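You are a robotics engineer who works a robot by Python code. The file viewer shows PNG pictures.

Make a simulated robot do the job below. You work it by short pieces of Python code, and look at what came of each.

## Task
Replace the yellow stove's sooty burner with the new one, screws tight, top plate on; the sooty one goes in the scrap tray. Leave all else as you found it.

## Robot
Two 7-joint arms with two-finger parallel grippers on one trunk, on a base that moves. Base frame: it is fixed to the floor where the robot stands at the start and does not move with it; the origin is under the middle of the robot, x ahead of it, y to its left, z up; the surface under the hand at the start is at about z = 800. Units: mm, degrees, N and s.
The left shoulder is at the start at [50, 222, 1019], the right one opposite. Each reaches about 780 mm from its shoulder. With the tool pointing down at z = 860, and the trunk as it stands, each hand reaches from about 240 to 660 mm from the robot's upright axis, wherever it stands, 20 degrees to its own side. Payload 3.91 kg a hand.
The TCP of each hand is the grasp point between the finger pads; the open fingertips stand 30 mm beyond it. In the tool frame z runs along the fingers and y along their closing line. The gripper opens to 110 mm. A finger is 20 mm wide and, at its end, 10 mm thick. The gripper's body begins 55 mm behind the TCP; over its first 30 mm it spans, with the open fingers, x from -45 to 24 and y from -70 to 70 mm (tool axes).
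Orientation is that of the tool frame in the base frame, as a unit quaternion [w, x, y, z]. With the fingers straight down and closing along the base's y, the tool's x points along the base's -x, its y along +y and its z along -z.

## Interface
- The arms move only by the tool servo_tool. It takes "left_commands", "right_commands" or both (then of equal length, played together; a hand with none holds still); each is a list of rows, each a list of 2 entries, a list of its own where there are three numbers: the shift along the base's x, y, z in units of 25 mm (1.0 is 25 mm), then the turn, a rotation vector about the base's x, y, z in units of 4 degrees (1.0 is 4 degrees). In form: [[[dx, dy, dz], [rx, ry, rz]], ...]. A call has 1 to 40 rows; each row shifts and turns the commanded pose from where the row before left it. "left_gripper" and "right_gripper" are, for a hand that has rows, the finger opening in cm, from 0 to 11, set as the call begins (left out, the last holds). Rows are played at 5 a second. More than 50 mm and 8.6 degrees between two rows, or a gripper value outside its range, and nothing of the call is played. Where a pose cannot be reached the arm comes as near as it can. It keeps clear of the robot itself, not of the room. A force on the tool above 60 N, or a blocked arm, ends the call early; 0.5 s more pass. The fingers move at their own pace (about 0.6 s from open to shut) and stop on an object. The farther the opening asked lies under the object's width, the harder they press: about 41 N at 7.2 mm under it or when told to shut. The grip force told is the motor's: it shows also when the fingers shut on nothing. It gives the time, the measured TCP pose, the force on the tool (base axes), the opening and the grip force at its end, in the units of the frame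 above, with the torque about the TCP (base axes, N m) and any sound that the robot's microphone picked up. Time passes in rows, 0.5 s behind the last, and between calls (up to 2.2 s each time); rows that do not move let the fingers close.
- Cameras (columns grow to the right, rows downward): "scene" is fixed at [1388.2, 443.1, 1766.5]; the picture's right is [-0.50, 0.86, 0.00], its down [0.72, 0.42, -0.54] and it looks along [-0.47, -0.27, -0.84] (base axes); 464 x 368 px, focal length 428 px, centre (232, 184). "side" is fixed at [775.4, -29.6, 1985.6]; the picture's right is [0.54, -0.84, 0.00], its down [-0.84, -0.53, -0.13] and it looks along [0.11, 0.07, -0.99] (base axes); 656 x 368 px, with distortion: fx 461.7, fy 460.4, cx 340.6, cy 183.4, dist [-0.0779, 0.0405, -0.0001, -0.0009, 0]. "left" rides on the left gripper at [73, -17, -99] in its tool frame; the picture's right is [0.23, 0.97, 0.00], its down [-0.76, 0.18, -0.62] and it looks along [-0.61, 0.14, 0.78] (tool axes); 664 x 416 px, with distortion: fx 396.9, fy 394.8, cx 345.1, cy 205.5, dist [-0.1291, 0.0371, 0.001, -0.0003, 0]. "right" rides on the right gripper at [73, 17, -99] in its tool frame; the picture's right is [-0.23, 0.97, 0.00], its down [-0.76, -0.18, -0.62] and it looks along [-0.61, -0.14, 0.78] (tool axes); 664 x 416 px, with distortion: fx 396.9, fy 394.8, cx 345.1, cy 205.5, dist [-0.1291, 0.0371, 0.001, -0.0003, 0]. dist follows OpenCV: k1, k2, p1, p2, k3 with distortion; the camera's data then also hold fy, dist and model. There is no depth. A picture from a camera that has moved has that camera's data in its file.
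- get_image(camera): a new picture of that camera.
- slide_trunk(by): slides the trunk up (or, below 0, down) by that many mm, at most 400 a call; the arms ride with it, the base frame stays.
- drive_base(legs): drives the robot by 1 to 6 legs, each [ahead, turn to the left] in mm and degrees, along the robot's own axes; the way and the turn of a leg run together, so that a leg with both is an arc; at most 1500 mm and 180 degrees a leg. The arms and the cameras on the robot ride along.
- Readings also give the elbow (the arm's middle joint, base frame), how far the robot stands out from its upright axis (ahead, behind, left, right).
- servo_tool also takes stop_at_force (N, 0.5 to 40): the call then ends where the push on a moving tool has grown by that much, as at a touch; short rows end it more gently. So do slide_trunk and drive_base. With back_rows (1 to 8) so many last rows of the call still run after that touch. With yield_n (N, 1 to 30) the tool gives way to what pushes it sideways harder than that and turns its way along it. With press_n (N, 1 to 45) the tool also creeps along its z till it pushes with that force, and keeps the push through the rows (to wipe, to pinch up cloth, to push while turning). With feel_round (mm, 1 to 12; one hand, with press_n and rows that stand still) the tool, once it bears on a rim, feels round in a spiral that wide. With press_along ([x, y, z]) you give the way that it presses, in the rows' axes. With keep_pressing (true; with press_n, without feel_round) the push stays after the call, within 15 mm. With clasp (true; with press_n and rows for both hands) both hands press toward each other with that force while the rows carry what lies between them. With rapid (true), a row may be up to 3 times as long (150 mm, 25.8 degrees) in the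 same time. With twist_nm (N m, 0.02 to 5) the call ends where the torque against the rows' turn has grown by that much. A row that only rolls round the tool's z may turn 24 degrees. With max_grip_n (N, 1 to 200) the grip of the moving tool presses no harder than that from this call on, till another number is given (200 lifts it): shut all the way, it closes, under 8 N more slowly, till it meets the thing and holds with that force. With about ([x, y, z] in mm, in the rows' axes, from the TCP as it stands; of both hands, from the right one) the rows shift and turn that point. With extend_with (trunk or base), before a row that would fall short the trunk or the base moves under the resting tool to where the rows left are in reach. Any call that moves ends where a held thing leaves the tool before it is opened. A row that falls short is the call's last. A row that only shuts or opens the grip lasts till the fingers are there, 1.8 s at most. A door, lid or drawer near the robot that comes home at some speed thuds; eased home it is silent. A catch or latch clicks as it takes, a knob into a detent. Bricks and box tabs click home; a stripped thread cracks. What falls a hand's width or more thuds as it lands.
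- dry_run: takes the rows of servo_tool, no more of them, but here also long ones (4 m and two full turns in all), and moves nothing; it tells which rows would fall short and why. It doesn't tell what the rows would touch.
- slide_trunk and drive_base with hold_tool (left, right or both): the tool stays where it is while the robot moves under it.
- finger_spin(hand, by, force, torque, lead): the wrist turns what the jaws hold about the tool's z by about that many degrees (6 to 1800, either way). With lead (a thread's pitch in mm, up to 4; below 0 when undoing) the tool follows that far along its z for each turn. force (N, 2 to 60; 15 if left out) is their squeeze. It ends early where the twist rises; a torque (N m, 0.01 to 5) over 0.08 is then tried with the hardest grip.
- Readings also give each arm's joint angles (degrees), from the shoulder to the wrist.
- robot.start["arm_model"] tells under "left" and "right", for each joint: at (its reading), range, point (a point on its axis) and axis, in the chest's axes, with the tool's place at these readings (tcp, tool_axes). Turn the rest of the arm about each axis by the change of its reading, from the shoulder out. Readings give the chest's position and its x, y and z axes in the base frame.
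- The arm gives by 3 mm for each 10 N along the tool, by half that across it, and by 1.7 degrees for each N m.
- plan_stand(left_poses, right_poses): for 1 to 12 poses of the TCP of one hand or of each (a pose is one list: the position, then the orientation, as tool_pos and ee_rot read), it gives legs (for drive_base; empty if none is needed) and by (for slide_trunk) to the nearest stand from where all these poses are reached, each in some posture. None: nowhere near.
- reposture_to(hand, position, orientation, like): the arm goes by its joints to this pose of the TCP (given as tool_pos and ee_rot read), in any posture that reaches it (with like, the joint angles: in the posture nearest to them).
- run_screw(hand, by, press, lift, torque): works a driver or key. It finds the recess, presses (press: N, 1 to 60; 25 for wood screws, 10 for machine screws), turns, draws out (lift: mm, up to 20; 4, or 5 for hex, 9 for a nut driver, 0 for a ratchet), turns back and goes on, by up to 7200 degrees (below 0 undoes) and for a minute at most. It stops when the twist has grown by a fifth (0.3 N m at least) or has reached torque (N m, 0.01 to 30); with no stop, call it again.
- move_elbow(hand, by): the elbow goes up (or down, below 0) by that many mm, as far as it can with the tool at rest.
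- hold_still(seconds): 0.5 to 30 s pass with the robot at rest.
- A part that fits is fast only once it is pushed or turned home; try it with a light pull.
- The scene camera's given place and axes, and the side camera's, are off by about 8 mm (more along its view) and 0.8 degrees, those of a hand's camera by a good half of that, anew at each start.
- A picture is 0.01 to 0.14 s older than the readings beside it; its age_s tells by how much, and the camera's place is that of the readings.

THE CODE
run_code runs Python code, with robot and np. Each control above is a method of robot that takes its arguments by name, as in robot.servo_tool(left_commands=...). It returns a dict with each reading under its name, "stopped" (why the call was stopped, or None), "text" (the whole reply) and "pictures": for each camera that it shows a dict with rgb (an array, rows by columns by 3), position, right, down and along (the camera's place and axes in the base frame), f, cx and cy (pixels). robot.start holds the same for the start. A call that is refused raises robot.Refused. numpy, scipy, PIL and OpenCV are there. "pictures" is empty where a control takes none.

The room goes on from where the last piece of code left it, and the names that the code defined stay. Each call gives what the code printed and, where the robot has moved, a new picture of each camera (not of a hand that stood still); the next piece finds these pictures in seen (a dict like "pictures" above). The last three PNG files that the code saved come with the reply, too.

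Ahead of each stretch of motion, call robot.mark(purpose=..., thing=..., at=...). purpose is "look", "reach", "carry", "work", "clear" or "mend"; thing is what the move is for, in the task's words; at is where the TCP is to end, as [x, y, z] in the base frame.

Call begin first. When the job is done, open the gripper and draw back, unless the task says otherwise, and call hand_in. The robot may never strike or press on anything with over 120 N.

Request:
begin()

```text
The code runs in /workdir/runs/start0.
time_s: 0.0
left_tool_pos: [379.0, 139.0, 1052.4]
left_ee_rot: [0.001, -0.001, 1.0, 0.0]
left_ft_force: [-0.2, 0.5, -0.2]
left_torque: [0.01, -0.01, 0.01]
left_gripper_width: 110.0
left_grip_force: 0.1
left_joint angles: [110.3, 35.5, -71.8, 100.3, -66.3, 115.2, -107.1]
left_elbow: [285.8, 381.4, 1111.8]
right_tool_pos: [306.5, -150.9, 1052.2]
right_ee_rot: [0.0, -0.001, 1.0, 0.0]
right_ft_force: [-0.2, 0.4, -0.2]
right_torque: [0.0, -0.02, 0.02]
right_gripper_width: 110.0
right_grip_force: 0.2
right_joint angles: [110.4, 41.5, -65.6, 115.6, -57.0, 115.2, -94.8]
right_elbow: [264.7, -407.4, 1109.0]
trunk travel left (down, up): [-261.0, 221.0]
robot x, y, heading: [2.2, -0.7, -0.0]
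stands out: [424.0, 293.0, 447.0, 474.0]
chest position: [-0.4, 0.4, 1018.7]
chest axes: [[1.0, 0.0, 0.0], [0.0, 1.0, 0.0], [0.0, 0.0, 1.0]]
at 0 s; pictures: scene, right, left, side
```

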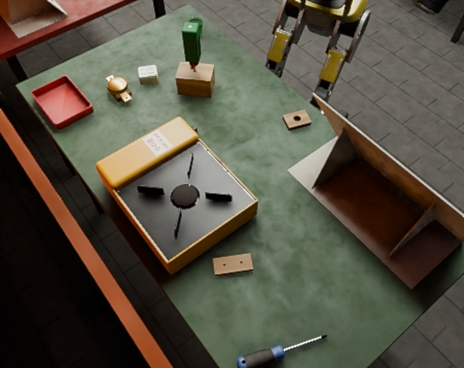

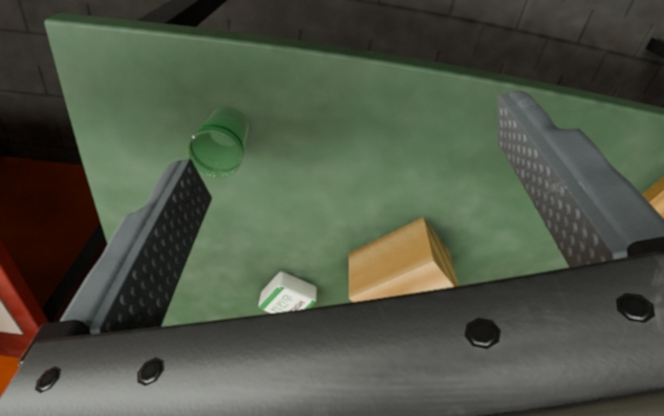

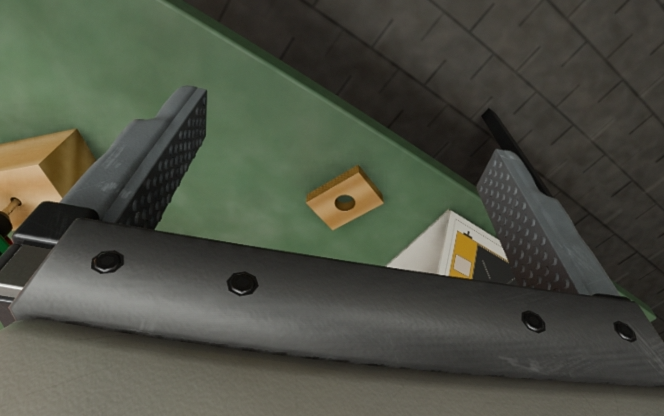

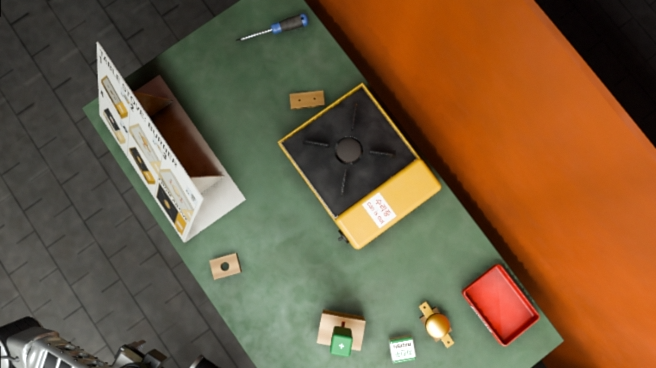

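```python
from PIL import Image
import cv2
print(robot.start.keys())
print(robot.start['text'])
P=robot.start['pictures']
for k,v in P.items():
    print(k,{a:b for a,b in v.items() if a!='rgb'})
def up(img,name,s=3,box=None):
    im=Image.fromarray(np.asarray(img).astype(np.uint8))
    if box: im=im.crop(box)
    im=im.resize((int(im.width*s),int(im.height*s)),Image.BICUBIC); im.save(name)
up(P['scene']['rgb'],'a.png',3)
up(P['side']['rgb'],'b.png',2.5)
print(robot.start['arm_model'])
```

```text
dict_keys(['stopped', 'text', 'time_s', 'left_tool_pos', 'left_ee_rot', 'left_ft_force', 'left_torque', 'left_gripper_width', 'left_grip_force', 'left_joint angles', 'left_elbow', 'right_tool_pos', 'right_ee_rot', 'right_ft_force', 'right_torque', 'right_gripper_width', 'right_grip_force', 'right_joint angles', 'right_elbow', 'trunk travel left (down, up)', 'robot x, y, heading', 'stands out', 'chest position', 'chest axes', 'pictures', 'arm_model'])
time_s: 0.0
left_tool_pos: [379.0, 139.0, 1052.4]
left_ee_rot: [0.001, -0.001, 1.0, 0.0]
left_ft_force: [-0.2, 0.5, -0.2]
left_torque: [0.01, -0.01, 0.01]
left_gripper_width: 110.0
left_grip_force: 0.1
left_joint angles: [110.3, 35.5, -71.8, 100.3, -66.3, 115.2, -107.1]
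left_elbow: [285.8, 381.4, 1111.8]
right_tool_pos: [306.5, -150.9, 1052.2]
right_ee_rot: [0.0, -0.001, 1.0, 0.0]
right_ft_force: [-0.2, 0.4, -0.2]
right_torque: [0.0, -0.02, 0.02]
right_gripper_width: 110.0
right_grip_force: 0.2
right_joint angles: [110.4, 41.5, -65.6, 115.6, -57.0, 115.2, -94.8]
right_elbow: [264.7, -407.4, 1109.0]
trunk travel left (down, up): [-261.0, 221.0]
robot x, y, heading: [2.2, -0.7, -0.0]
stands out: [424.0, 293.0, 447.0, 474.0]
chest position: [-0.4, 0.4, 1018.7]
chest axes: [[1.0, 0.0, 0.0], [0.0, 1.0, 0.0], [0.0, 0.0, 1.0]]
scene {'position': array([1388.2,  443.1, 1766.5]), 'right': array([-0.503 ,  0.8643,  0.    ]), 'down': array([ 0.7249,  0.4219, -0.5446]), 'along': array([-0.4707, -0.2739, -0.8387]), 'f': 427.7, 'cx': 232.0, 'cy': 184.0, 'age_s': 0.104}
right {'position': array([ 232.9, -134.3, 1150.1]), 'right': array([2.276e-01, 9.738e-01, 1.000e-04]), 'down': array([ 0.7618, -0.1781,  0.6229]), 'along': array([ 0.6065, -0.1418, -0.7824]), 'f': 396.9, 'cx': 345.1, 'cy': 205.5, 'fy': 394.8, 'dist': array([-0.1291,  0.0371,  0.001 , -0.0003,  0.    ]), 'model': 'radial', 'age_s': 0.025}
left {'position': array([ 306.4,  121. , 1151.8]), 'right': array([-2.281e-01,  9.736e-01, -2.000e-04]), 'down': array([0.7608, 0.1784, 0.624 ]), 'along': array([ 0.6075,  0.1421, -0.7815]), 'f': 396.9, 'cx': 345.1, 'cy': 205.5, 'fy': 394.8, 'dist': array([-0.1291,  0.0371,  0.001 , -0.0003,  0.    ]), 'model': 'radial', 'age_s': 0.054}
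side {'position': array([ 775.4,  -29.6, 1985.6]), 'right': array([ 0.536 , -0.8442,  0.    ]), 'down': array([-0.8372, -0.5315, -0.1288]), 'along': array([ 0.1087,  0.069 , -0.9917]), 'f': 461.7, 'cx': 340.6, 'cy': 183.4, 'fy': 460.4, 'dist': array([-0.0779,  0.0405, -0.0001, -0.0009,  0.    ]), 'model': 'radial', 'age_s': 0.11}
{'left': {'at': [110.35, 35.48, -71.85, 100.26, -66.31, 115.16, -107.1], 'range': [[-66.0, 170.0], [-23.0, 147.0], [-147.0, 147.0], [2.0, 144.0], [-164.0, 164.0], [-115.0, 115.0], [-172.0, 172.0]], 'point': [[50.0, 157.8, 0.0], [50.0, 222.2, 0.0], [118.2, 274.1, 25.3], [285.4, 379.5, 93.9], [326.4, 308.5, 140.5], [378.6, 139.1, 223.8], [378.7, 139.1, 168.8]], 'axis': [[0.0, -1.0, 0.0], [-0.3477, 0.0, 0.9376], [-0.7635, -0.5804, -0.2832], [0.5, -0.2537, -0.8281], [-0.2663, 0.8648, -0.4257], [0.9555, 0.2949, 0.0014], [-0.0015, 0.0002, 1.0]], 'slides': [False, False, False, False, False, False, False], 'tcp': [378.9, 139.1, 33.8], 'tool_axes': [[-1.0, -0.001, -0.0015], [-0.001, 1.0, -0.0002], [0.0015, -0.0002, -1.0]]}, 'right': {'at': [110.38, 41.47, -65.62, 115.63, -56.98, 115.16, -94.83], 'range': [[-66.0, 170.0], [-23.0, 147.0], [-147.0, 147.0], [2.0, 144.0], [-164.0, 164.0], [-115.0, 115.0], [-172.0, 172.0]], 'point': [[50.0, -157.8, 0.0], [50.0, -222.2, 0.0], [112.7, -281.4, 23.3], [267.5, -405.7, 89.6], [290.8, -328.6, 138.7], [305.8, -152.0, 222.0], [305.8, -152.0, 167.0]], 'axis': [[0.0, -1.0, 0.0], [0.3483, 0.0, -0.9374], [0.7024, -0.6622, 0.261], [-0.5735, -0.3093, 0.7586], [0.0764, 0.9018, 0.4254], [-0.9964, 0.0846, -0.0004], [0.0004, 0.0002, -1.0]], 'slides': [False, False, False, False, False, False, False], 'tcp': [305.8, -152.0, 32.0], 'tool_axes': [[-1.0, 0.0004, -0.0004], [0.0004, 1.0, 0.0002], [0.0004, 0.0002, -1.0]]}}
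at 0 s; pictures: a.png, b.png
```

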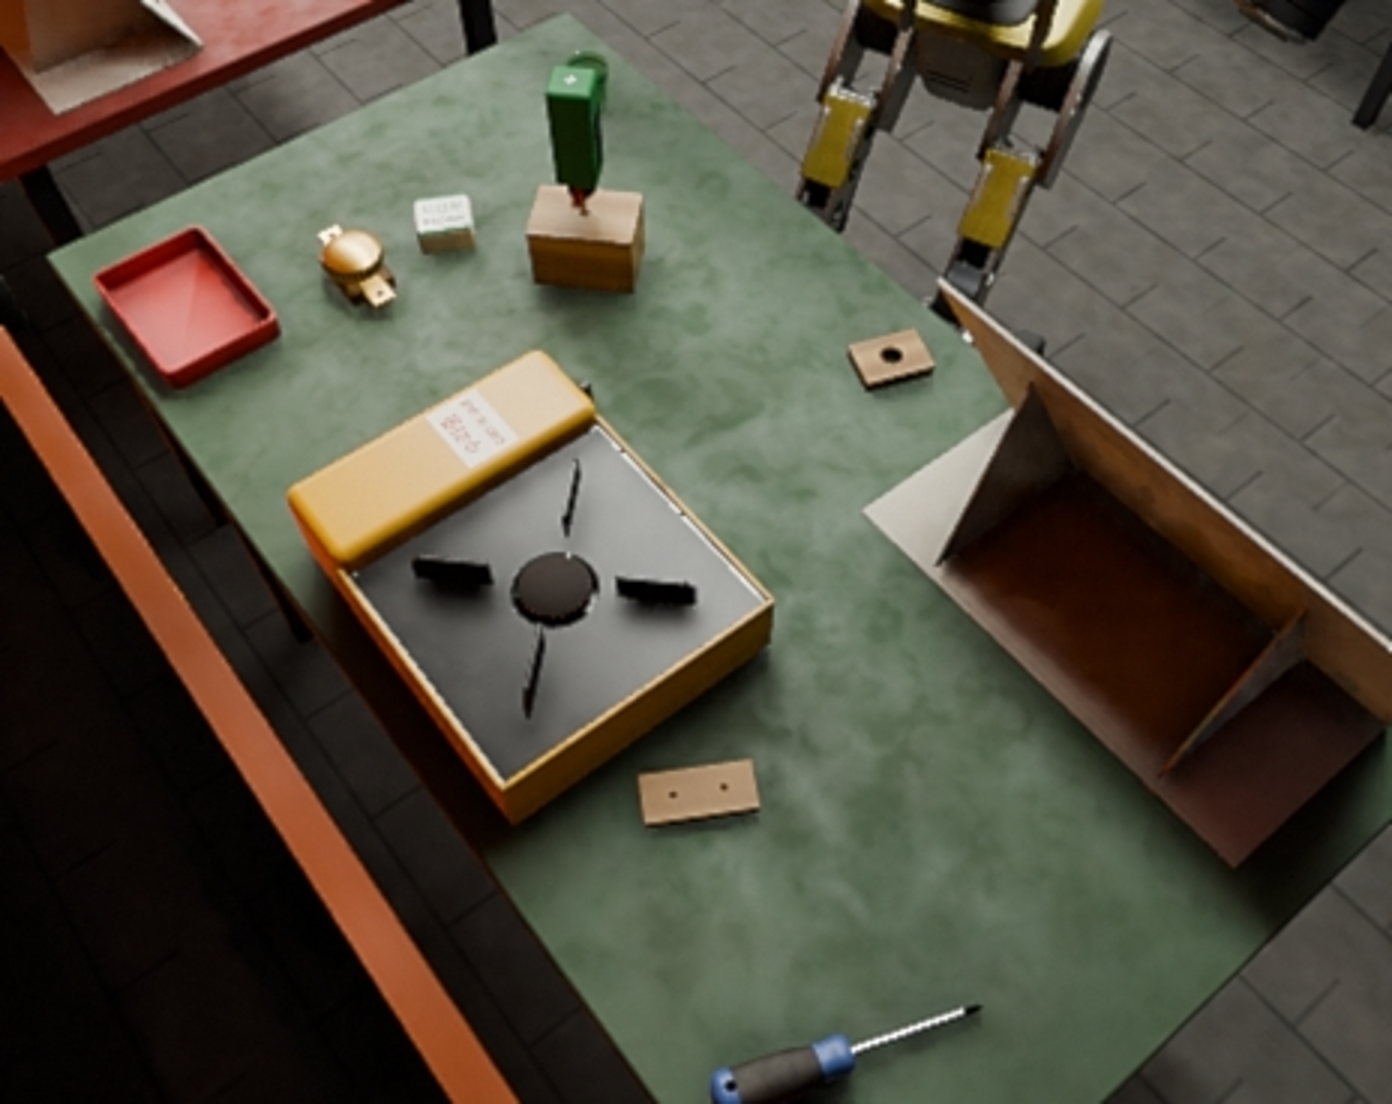

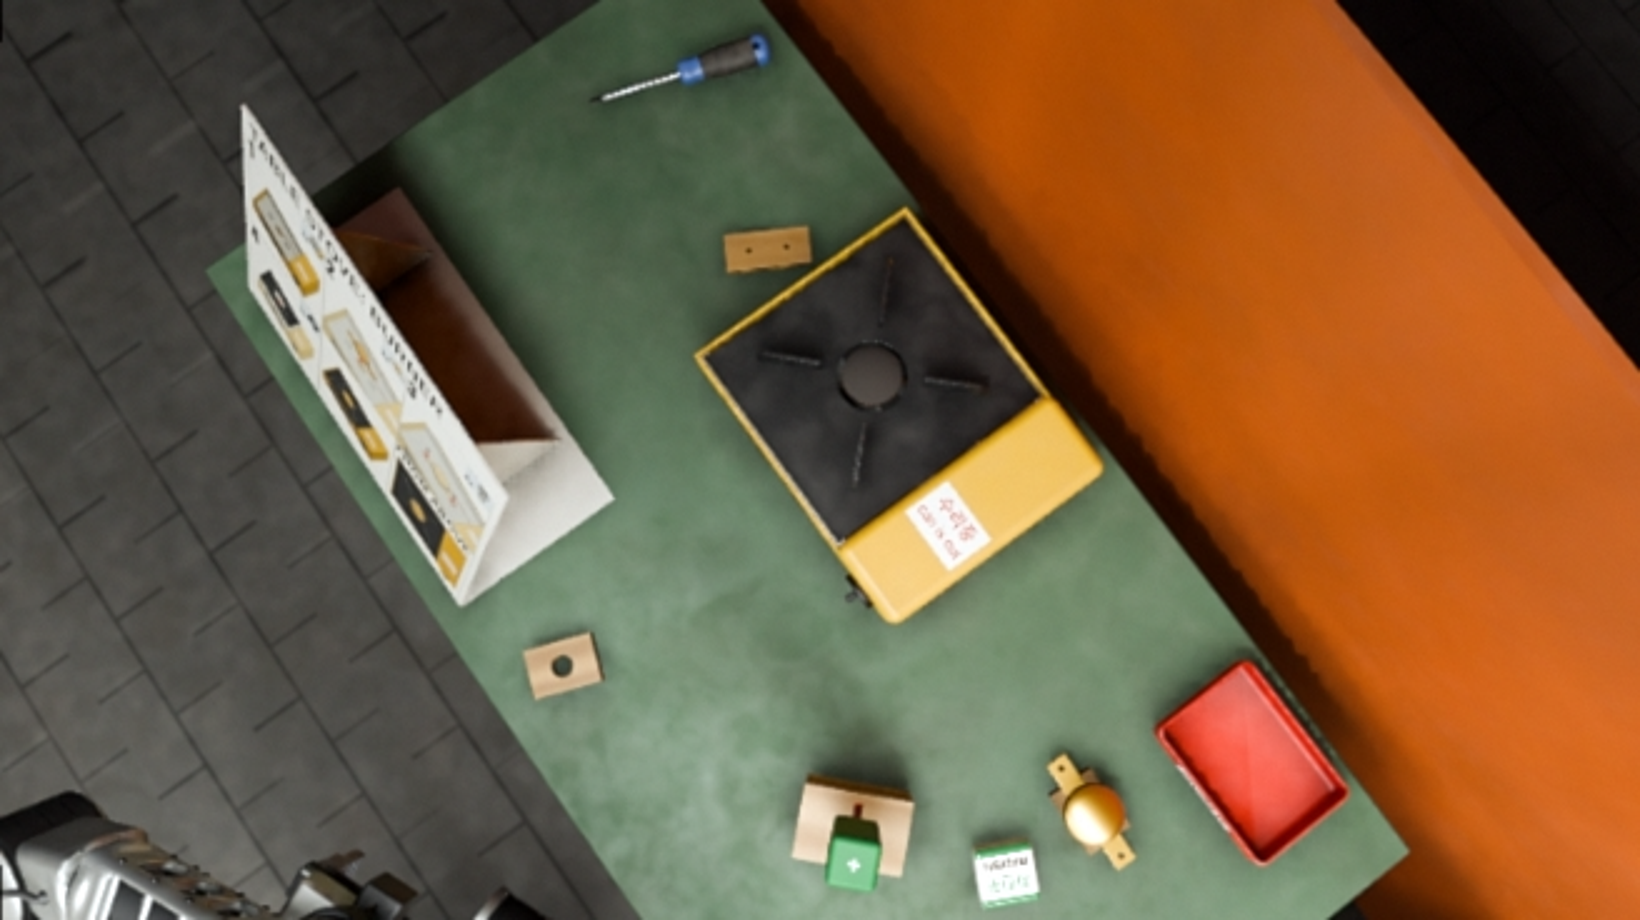

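```python
def getpic(cam):
    r=robot.get_image(camera=cam)
    return r['pictures'][cam]
def avgpic(cam,n=6):
    ps=[getpic(cam) for _ in range(n)]
    p=dict(ps[-1]); p['rgb']=np.mean([q['rgb'].astype(float) for q in ps],axis=0); return p
def ray(c,u,v):
    K=np.array([[c['f'],0,c['cx']],[0,c.get('fy',c['f']),c['cy']],[0,0,1.]])
    d=np.array(c.get('dist',np.zeros(5)),float)
    xy=cv2.undistortPointsIter(np.array([[[u,v]]],float),K,d,None,None,(3,100,1e-9))[0,0]
    r=xy[0]*np.array(c['right'])+xy[1]*np.array(c['down'])+np.array(c['along'])
    return np.array(c['position'],float),r/np.linalg.norm(r)
def atz(c,u,v,z):
    o,r=ray(c,u,v); return o+r*(z-o[2])/r[2]
def proj(c,p):
    p=np.atleast_2d(np.array(p,float))-np.array(c['position'])
    q=np.stack([p@c['right'],p@c['down'],p@c['along']],1)
    K=np.array([[c['f'],0,c['cx']],[0,c.get('fy',c['f']),c['cy']],[0,0,1.]])
    d=np.array(c.get('dist',np.zeros(5)),float)
    return cv2.projectPoints(q,np.zeros(3),np.zeros(3),K,d)[0][:,0].squeeze()
def tri(*obs):
    A=np.zeros((3,3));b=np.zeros(3);rs=[]
    for c,u,v in obs:
        o,r=ray(c,u,v);M=np.eye(3)-np.outer(r,r);A+=M;b+=M@o;rs.append((o,M))
    p=np.linalg.solve(A,b)
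    return p,[round(float(np.linalg.norm(M@(p-o))),1) for o,M in rs]
np.set_printoptions(precision=2,suppress=True)
S0=avgpic('scene',10);D0=avgpic('side',10);L0=avgpic('left',4);R0=avgpic('right',4)
up(D0['rgb'],'a.png',5,(80,30,260,250))
up(D0['rgb'],'b.png',6,(300,250,560,368))
up(S0['rgb'],'c.png',6,(20,0,240,140))
```

```text
at 0 s; pictures: a.png, b.png, c.png
```

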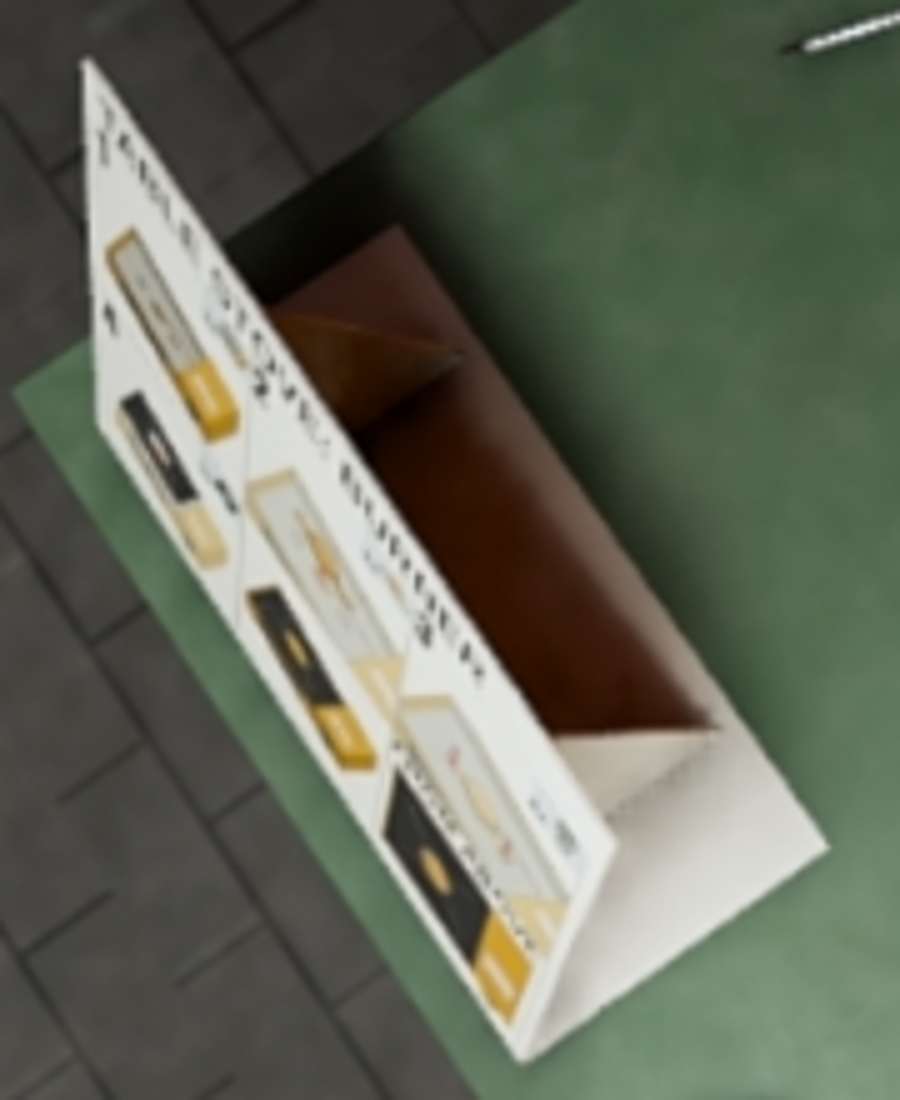

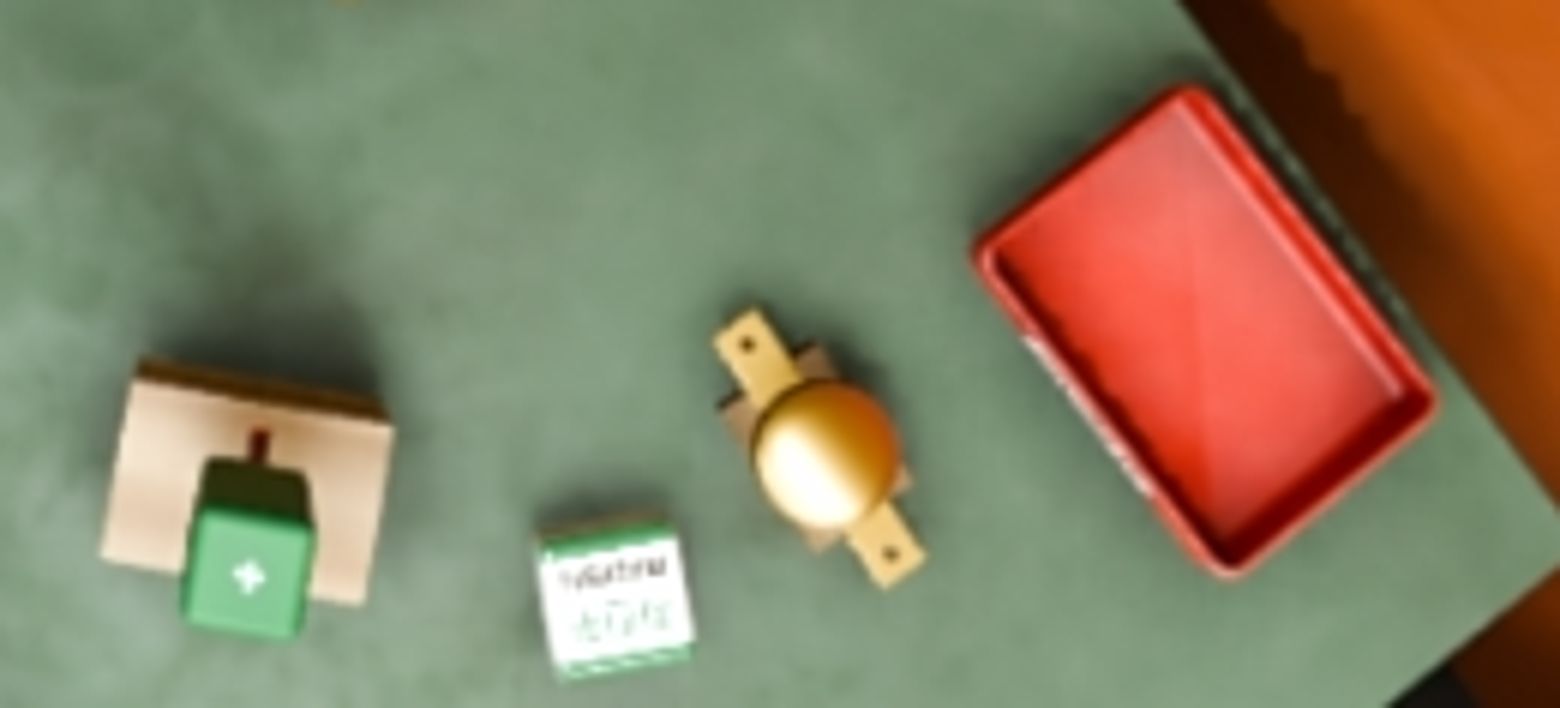

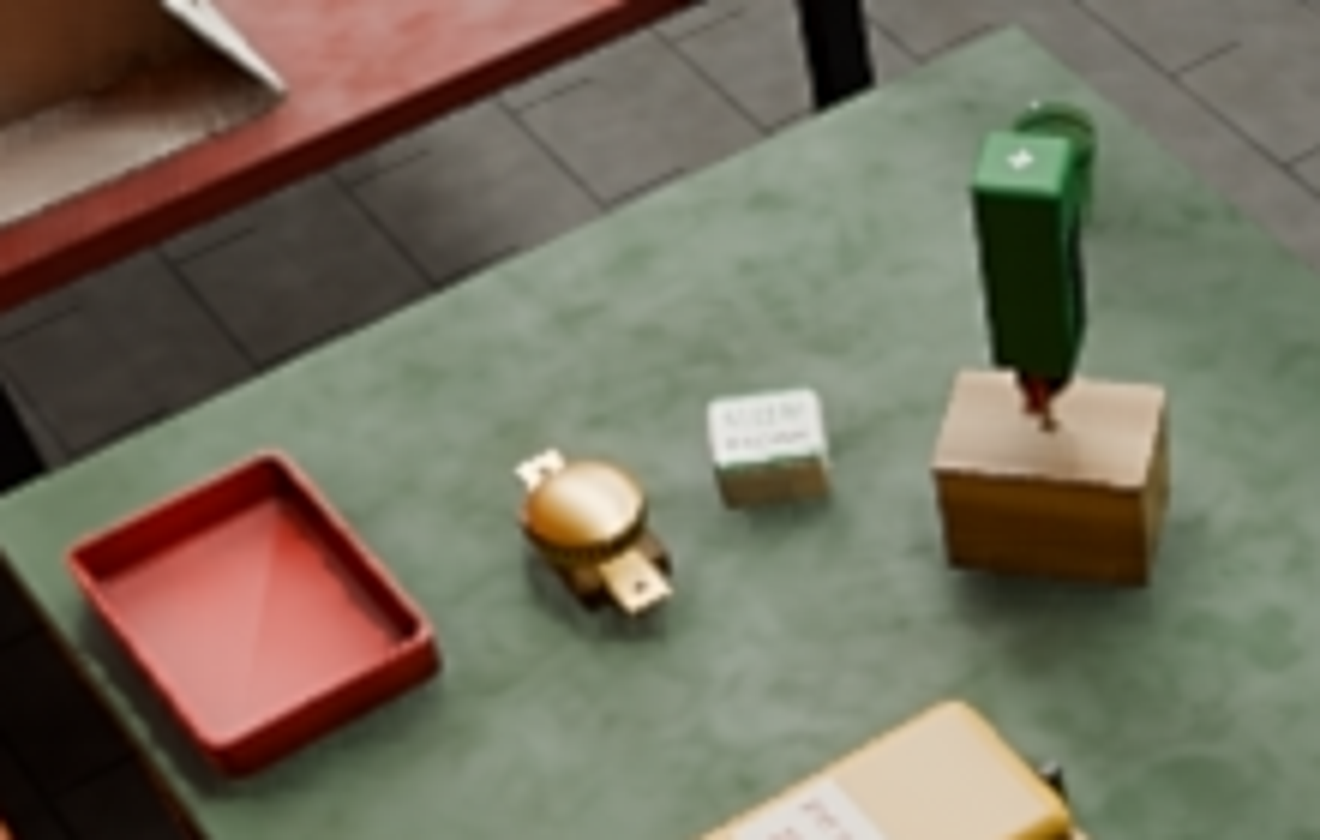

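```python
def b2p(x,y,s,box): return (box[0]+(x+.5)/s-.5, box[1]+(y+.5)/s-.5)
src=np.float32([b2p(x,y,5,(80,30)) for x,y in [(86,58),(615,842),(524,1062),(98,420)]])
W,H=1400,900
M=cv2.getPerspectiveTransform(src,np.float32([(0,0),(W,0),(W,H),(0,H)]))
Image.fromarray(cv2.warpPerspective(D0['rgb'].astype(np.uint8),M,(W,H),flags=cv2.INTER_CUBIC)).save('a.png')
up(D0['rgb'],'b.png',6,(265,70,455,260))
up(S0['rgb'],'c.png',6,(85,105,275,290))
def T(s,d): return tri((S0,*s),(D0,*d))
sb=lambda x,y:b2p(x,y,6,(20,0)); db=lambda x,y:b2p(x,y,6,(300,250))
print('driver top',T(sb(1020,159),db(249,576)))
print('driver hole',T(sb(1048,424),db(260,440)))
print('new hole1',T(sb(641,585),db(748,344)))
print('new hole2',T(sb(543,470),db(891,553)))
print('new top',T(sb(585,500),db(825,455)))
print('stand corners',T(sb(934,468),db(393,427)),T(sb(1143,488),db(136,378)),T(sb(1164,388),db(102,556)),T(sb(958,370),db(362,604)))
print('tray',T(sb(272,452),db(1228,578)),T(sb(68,555),db(1440,400)),T(sb(218,757),db(1190,82)),T(sb(433,632),db(972,255)))
s3=lambda x,y:b2p(x,y,3,(0,0)); d3=lambda x,y:b2p(x,y,2.5,(0,0))
print('stove',T(s3(773,601),d3(696,356)),T(s3(505,790),d3(906,208)),T(s3(555,586),d3(872,375)))
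print('2-hole',T(s3(673,794),d3(786,246)),T(s3(724,787),d3(748,250)))
print('1-hole',T(s3(891,354),d3(562,665)),tri((S0,*s3(891,354)),(D0,*d3(562,665)),(L0,344.5,202)))
print('table corner',T(s3(50,258),d3(1409,851)))
print('card',T(s3(941,279),d3(507,497)),T(s3(864,512),d3(614,498)))
```

```text
driver top (array([ 605.19, -140.94, 1042.31]), [1.7, 1.7])
driver hole (array([ 623.84, -130.05,  908.59]), [1.8, 1.8])
new hole1 (array([ 754.72, -288.35,  834.5 ]), [2.4, 2.4])
new hole2 (array([ 714.48, -382.52,  833.83]), [3.0, 3.0])
new top (array([ 734.38, -333.97,  852.81]), [2.9, 2.9])
stand corners (array([ 653.95, -175.72,  883.62]), [1.1, 1.1]) (array([615.79, -80.3 , 884.63]), [0.0, 0.0]) (array([ 552.41, -106.28,  887.35]), [0.7, 0.7]) (array([ 591.52, -202.04,  886.42]), [2.2, 2.2])
tray (array([ 779.45, -503.65,  841.37]), [4.0, 4.0]) (array([ 886.58, -542.18,  841.03]), [3.2, 3.2]) (array([ 944.57, -390.53,  834.74]), [4.0, 4.0]) (array([ 835.52, -347.5 ,  843.13]), [4.7, 4.7])
stove (array([900.81, 230.39, 882.38]), [0.3, 0.3]) (array([1140.44,  136.97,  879.55]), [1.3, 1.3]) (array([977.32,  73.72, 884.97]), [1.8, 1.8])
2-hole (array([1058.56,  230.97,  814.9 ]), [1.4, 1.4]) (array([1033.36,  262.57,  814.82]), [1.1, 1.1])
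1-hole (array([572.91, 183.86, 832.62]), [1.2, 1.2]) (array([565.37, 182.49, 818.66]), [4.3, 6.5, 4.2])
table corner (array([ 870.44, -639.52,  806.19]), [2.9, 2.9])
card (array([ 701.11,  251.  , 1076.61]), [2.0, 2.0]) (array([738.44, 238.23, 810.67]), [1.7, 1.7])
at 0 s; pictures: a.png, b.png, c.png
```

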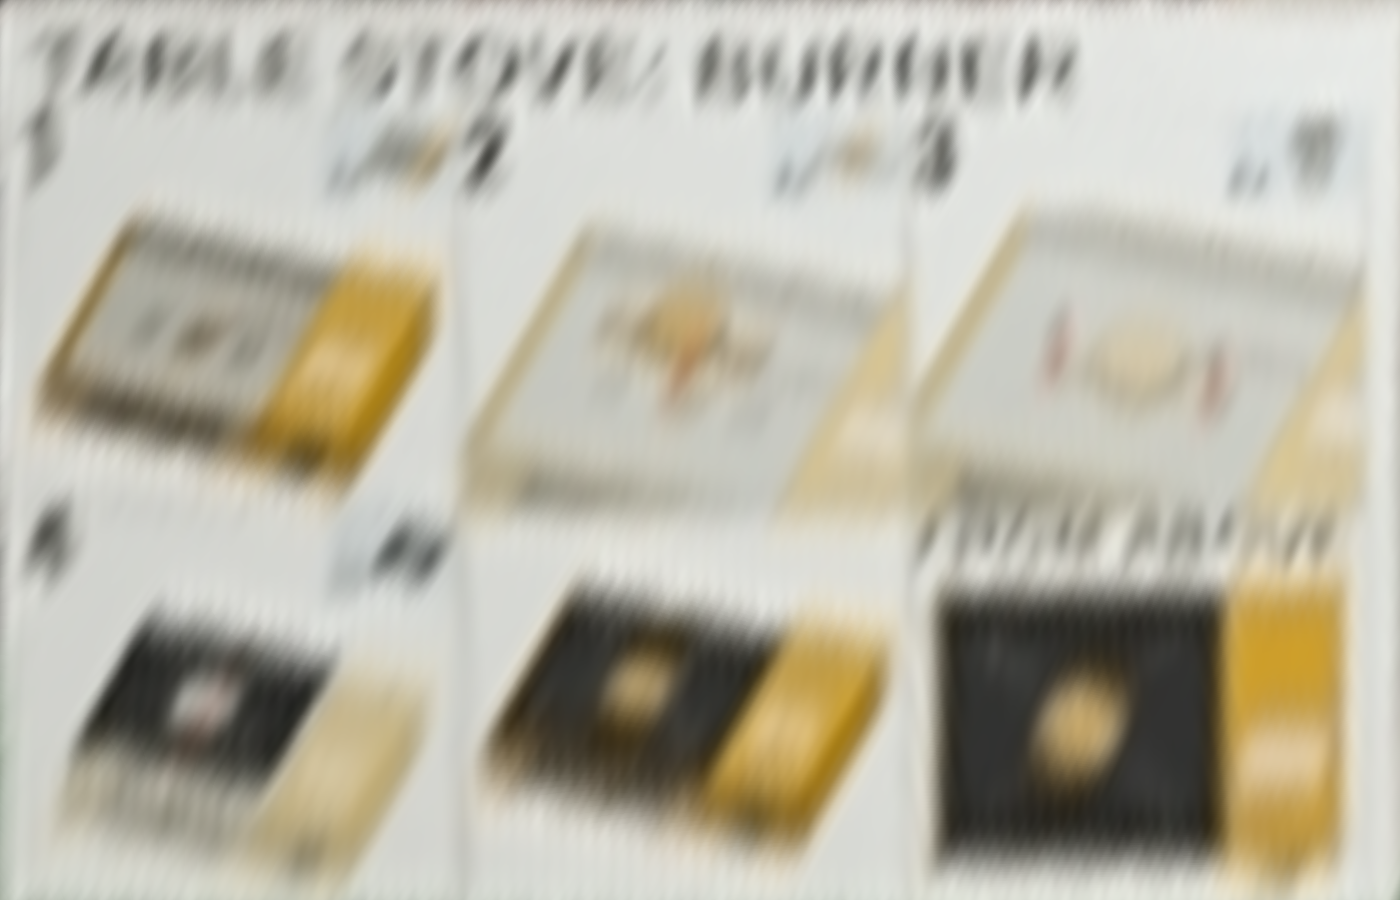

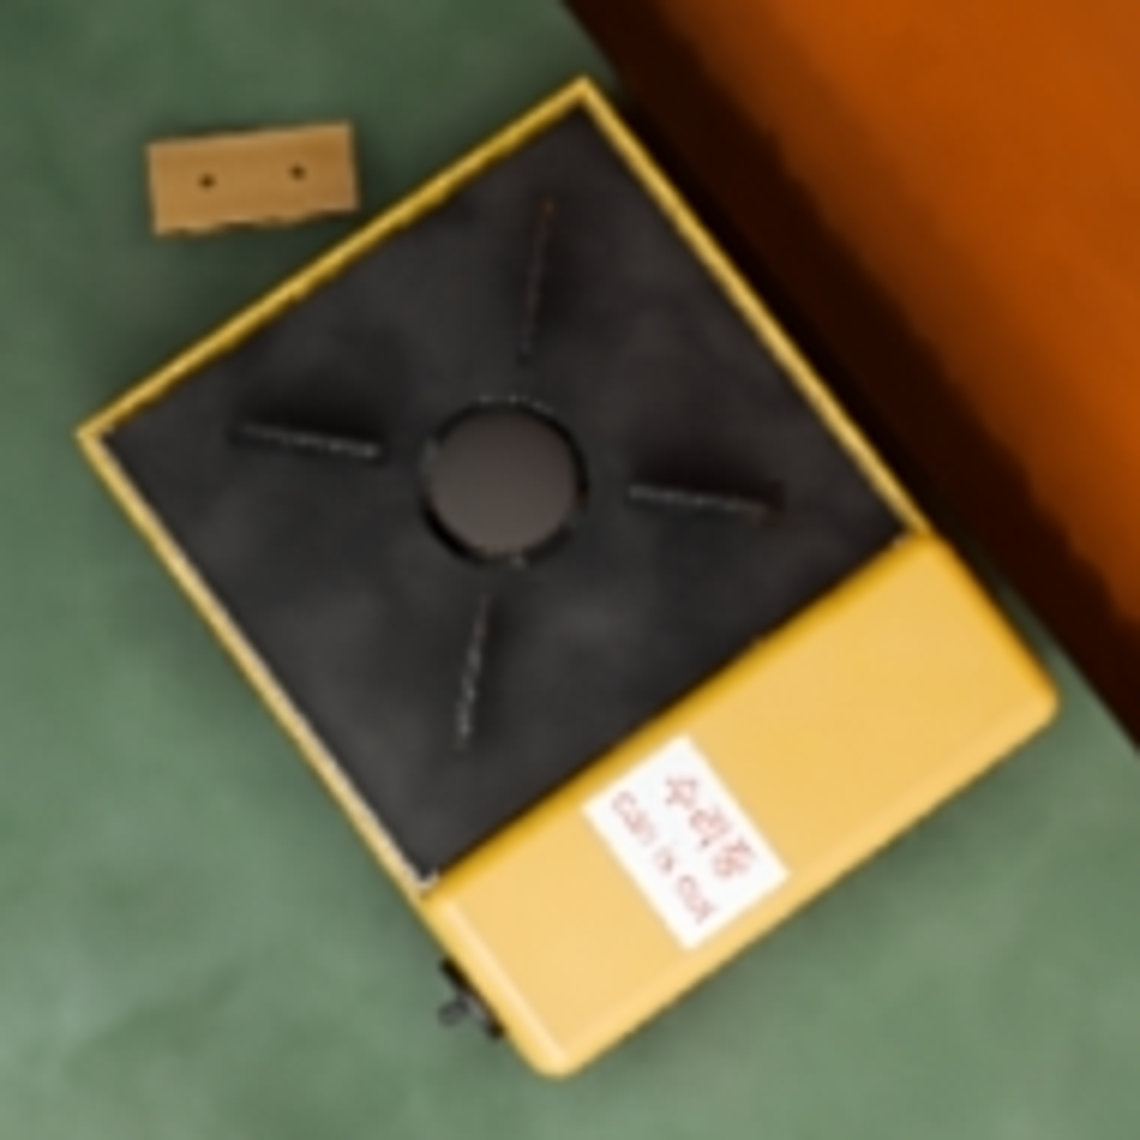

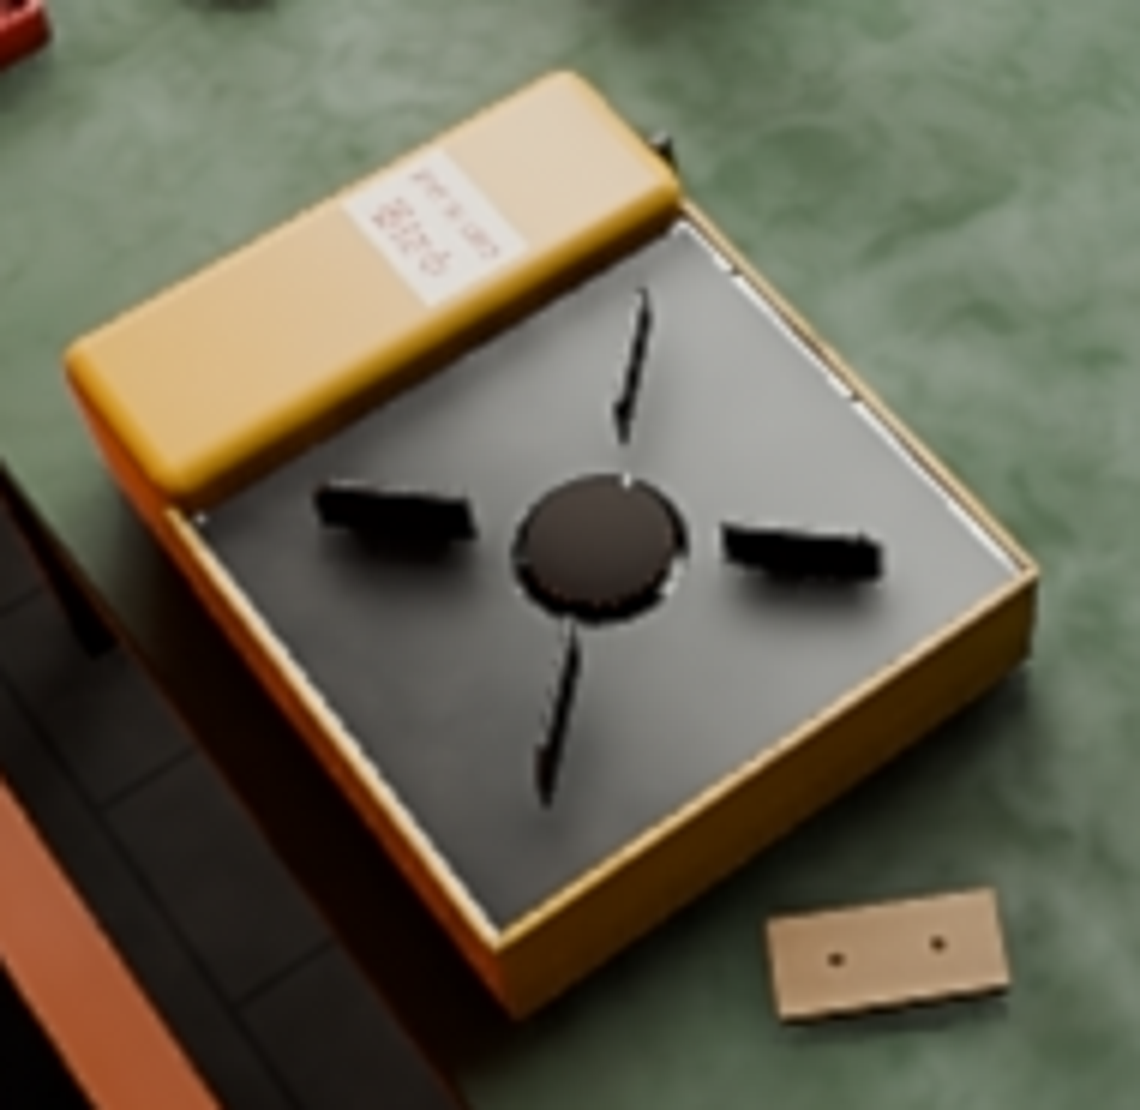

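```python
TH=np.radians(-21.3)
U=np.array([np.cos(TH),np.sin(TH),0]);V=np.array([-np.sin(TH),np.cos(TH),0]);Z=np.array([0,0,1.])
def tb(u,v,z): return u*U+v*V+z*Z
def bt(p): p=np.array(p,float); return np.array([p@U,p@V,p[2]])
def ortho(c,z,u0,u1,v0,v1,s,name=None,grid=100,gain=1.0,gamma=1.0):
    H=int((u1-u0)*s);W=int((v1-v0)*s)
    uu=u1-(np.arange(H)+.5)/s; vv=v1-(np.arange(W)+.5)/s
    G=uu[:,None,None]*U+vv[None,:,None]*V+z*Z
    q=G-np.array(c['position']); x=q@c['right'];y=q@c['down'];w=q@c['along']
    x=x/w;y=y/w;r2=x*x+y*y
    k1,k2,p1,p2,k3=c.get('dist',np.zeros(5))
    f=1+k1*r2+k2*r2*r2
    xd=x*f+2*p1*x*y+p2*(r2+2*x*x);yd=y*f+p1*(r2+2*y*y)+2*p2*x*y
    mx=(xd*c['f']+c['cx']).astype(np.float32);my=(yd*c.get('fy',c['f'])+c['cy']).astype(np.float32)
    mx[w<=0]=-10
    im=cv2.remap(np.asarray(c['rgb'],np.float32),mx,my,cv2.INTER_CUBIC)
    im=np.clip(255*(np.clip(im*gain,0,255)/255)**gamma,0,255).astype(np.uint8).copy()
    if grid:
        ov=im.copy()
        for u in np.arange(np.ceil(u0/grid)*grid,u1,grid):
            y=int((u1-u)*s);cv2.line(ov,(0,y),(W,y),(0,255,255),1);cv2.putText(im,str(int(u)),(2,y-2),0,.45,(0,255,255),1);cv2.putText(ov,str(int(u)),(2,y-2),0,.45,(0,255,255),1)
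        for v in np.arange(np.ceil(v0/grid)*grid,v1,grid):
            x=int((v1-v)*s);cv2.line(ov,(x,0),(x,H),(0,255,255),1);cv2.putText(im,str(int(v)),(x+2,12),0,.45,(0,255,255),1);cv2.putText(ov,str(int(v)),(x+2,12),0,.45,(0,255,255),1)
        im=cv2.addWeighted(im,.7,ov,.3,0)
    if name: Image.fromarray(im).save(name)
    return im
ortho(D0,803,100,1200,-400,1050,1,'a.png');ortho(S0,803,100,1200,-400,1050,1,'b.png')
up(S0['rgb'],'c.png',5,(160,0,400,130))
for px in [(47,20),(300,48),(655,104)]: print(bt(atz(R0,*px,800)))
for px in [(175,2),(470,185)]: print(bt(atz(L0,*px,800)))
```

```text
[ 371.3  -289.47  800.  ]
[372.72 -64.88 800.  ]
[367.83 288.02 800.  ]
[372.9  141.53 800.  ]
[371.02 480.02 800.  ]
at 0 s; pictures: a.png, b.png, c.png
```

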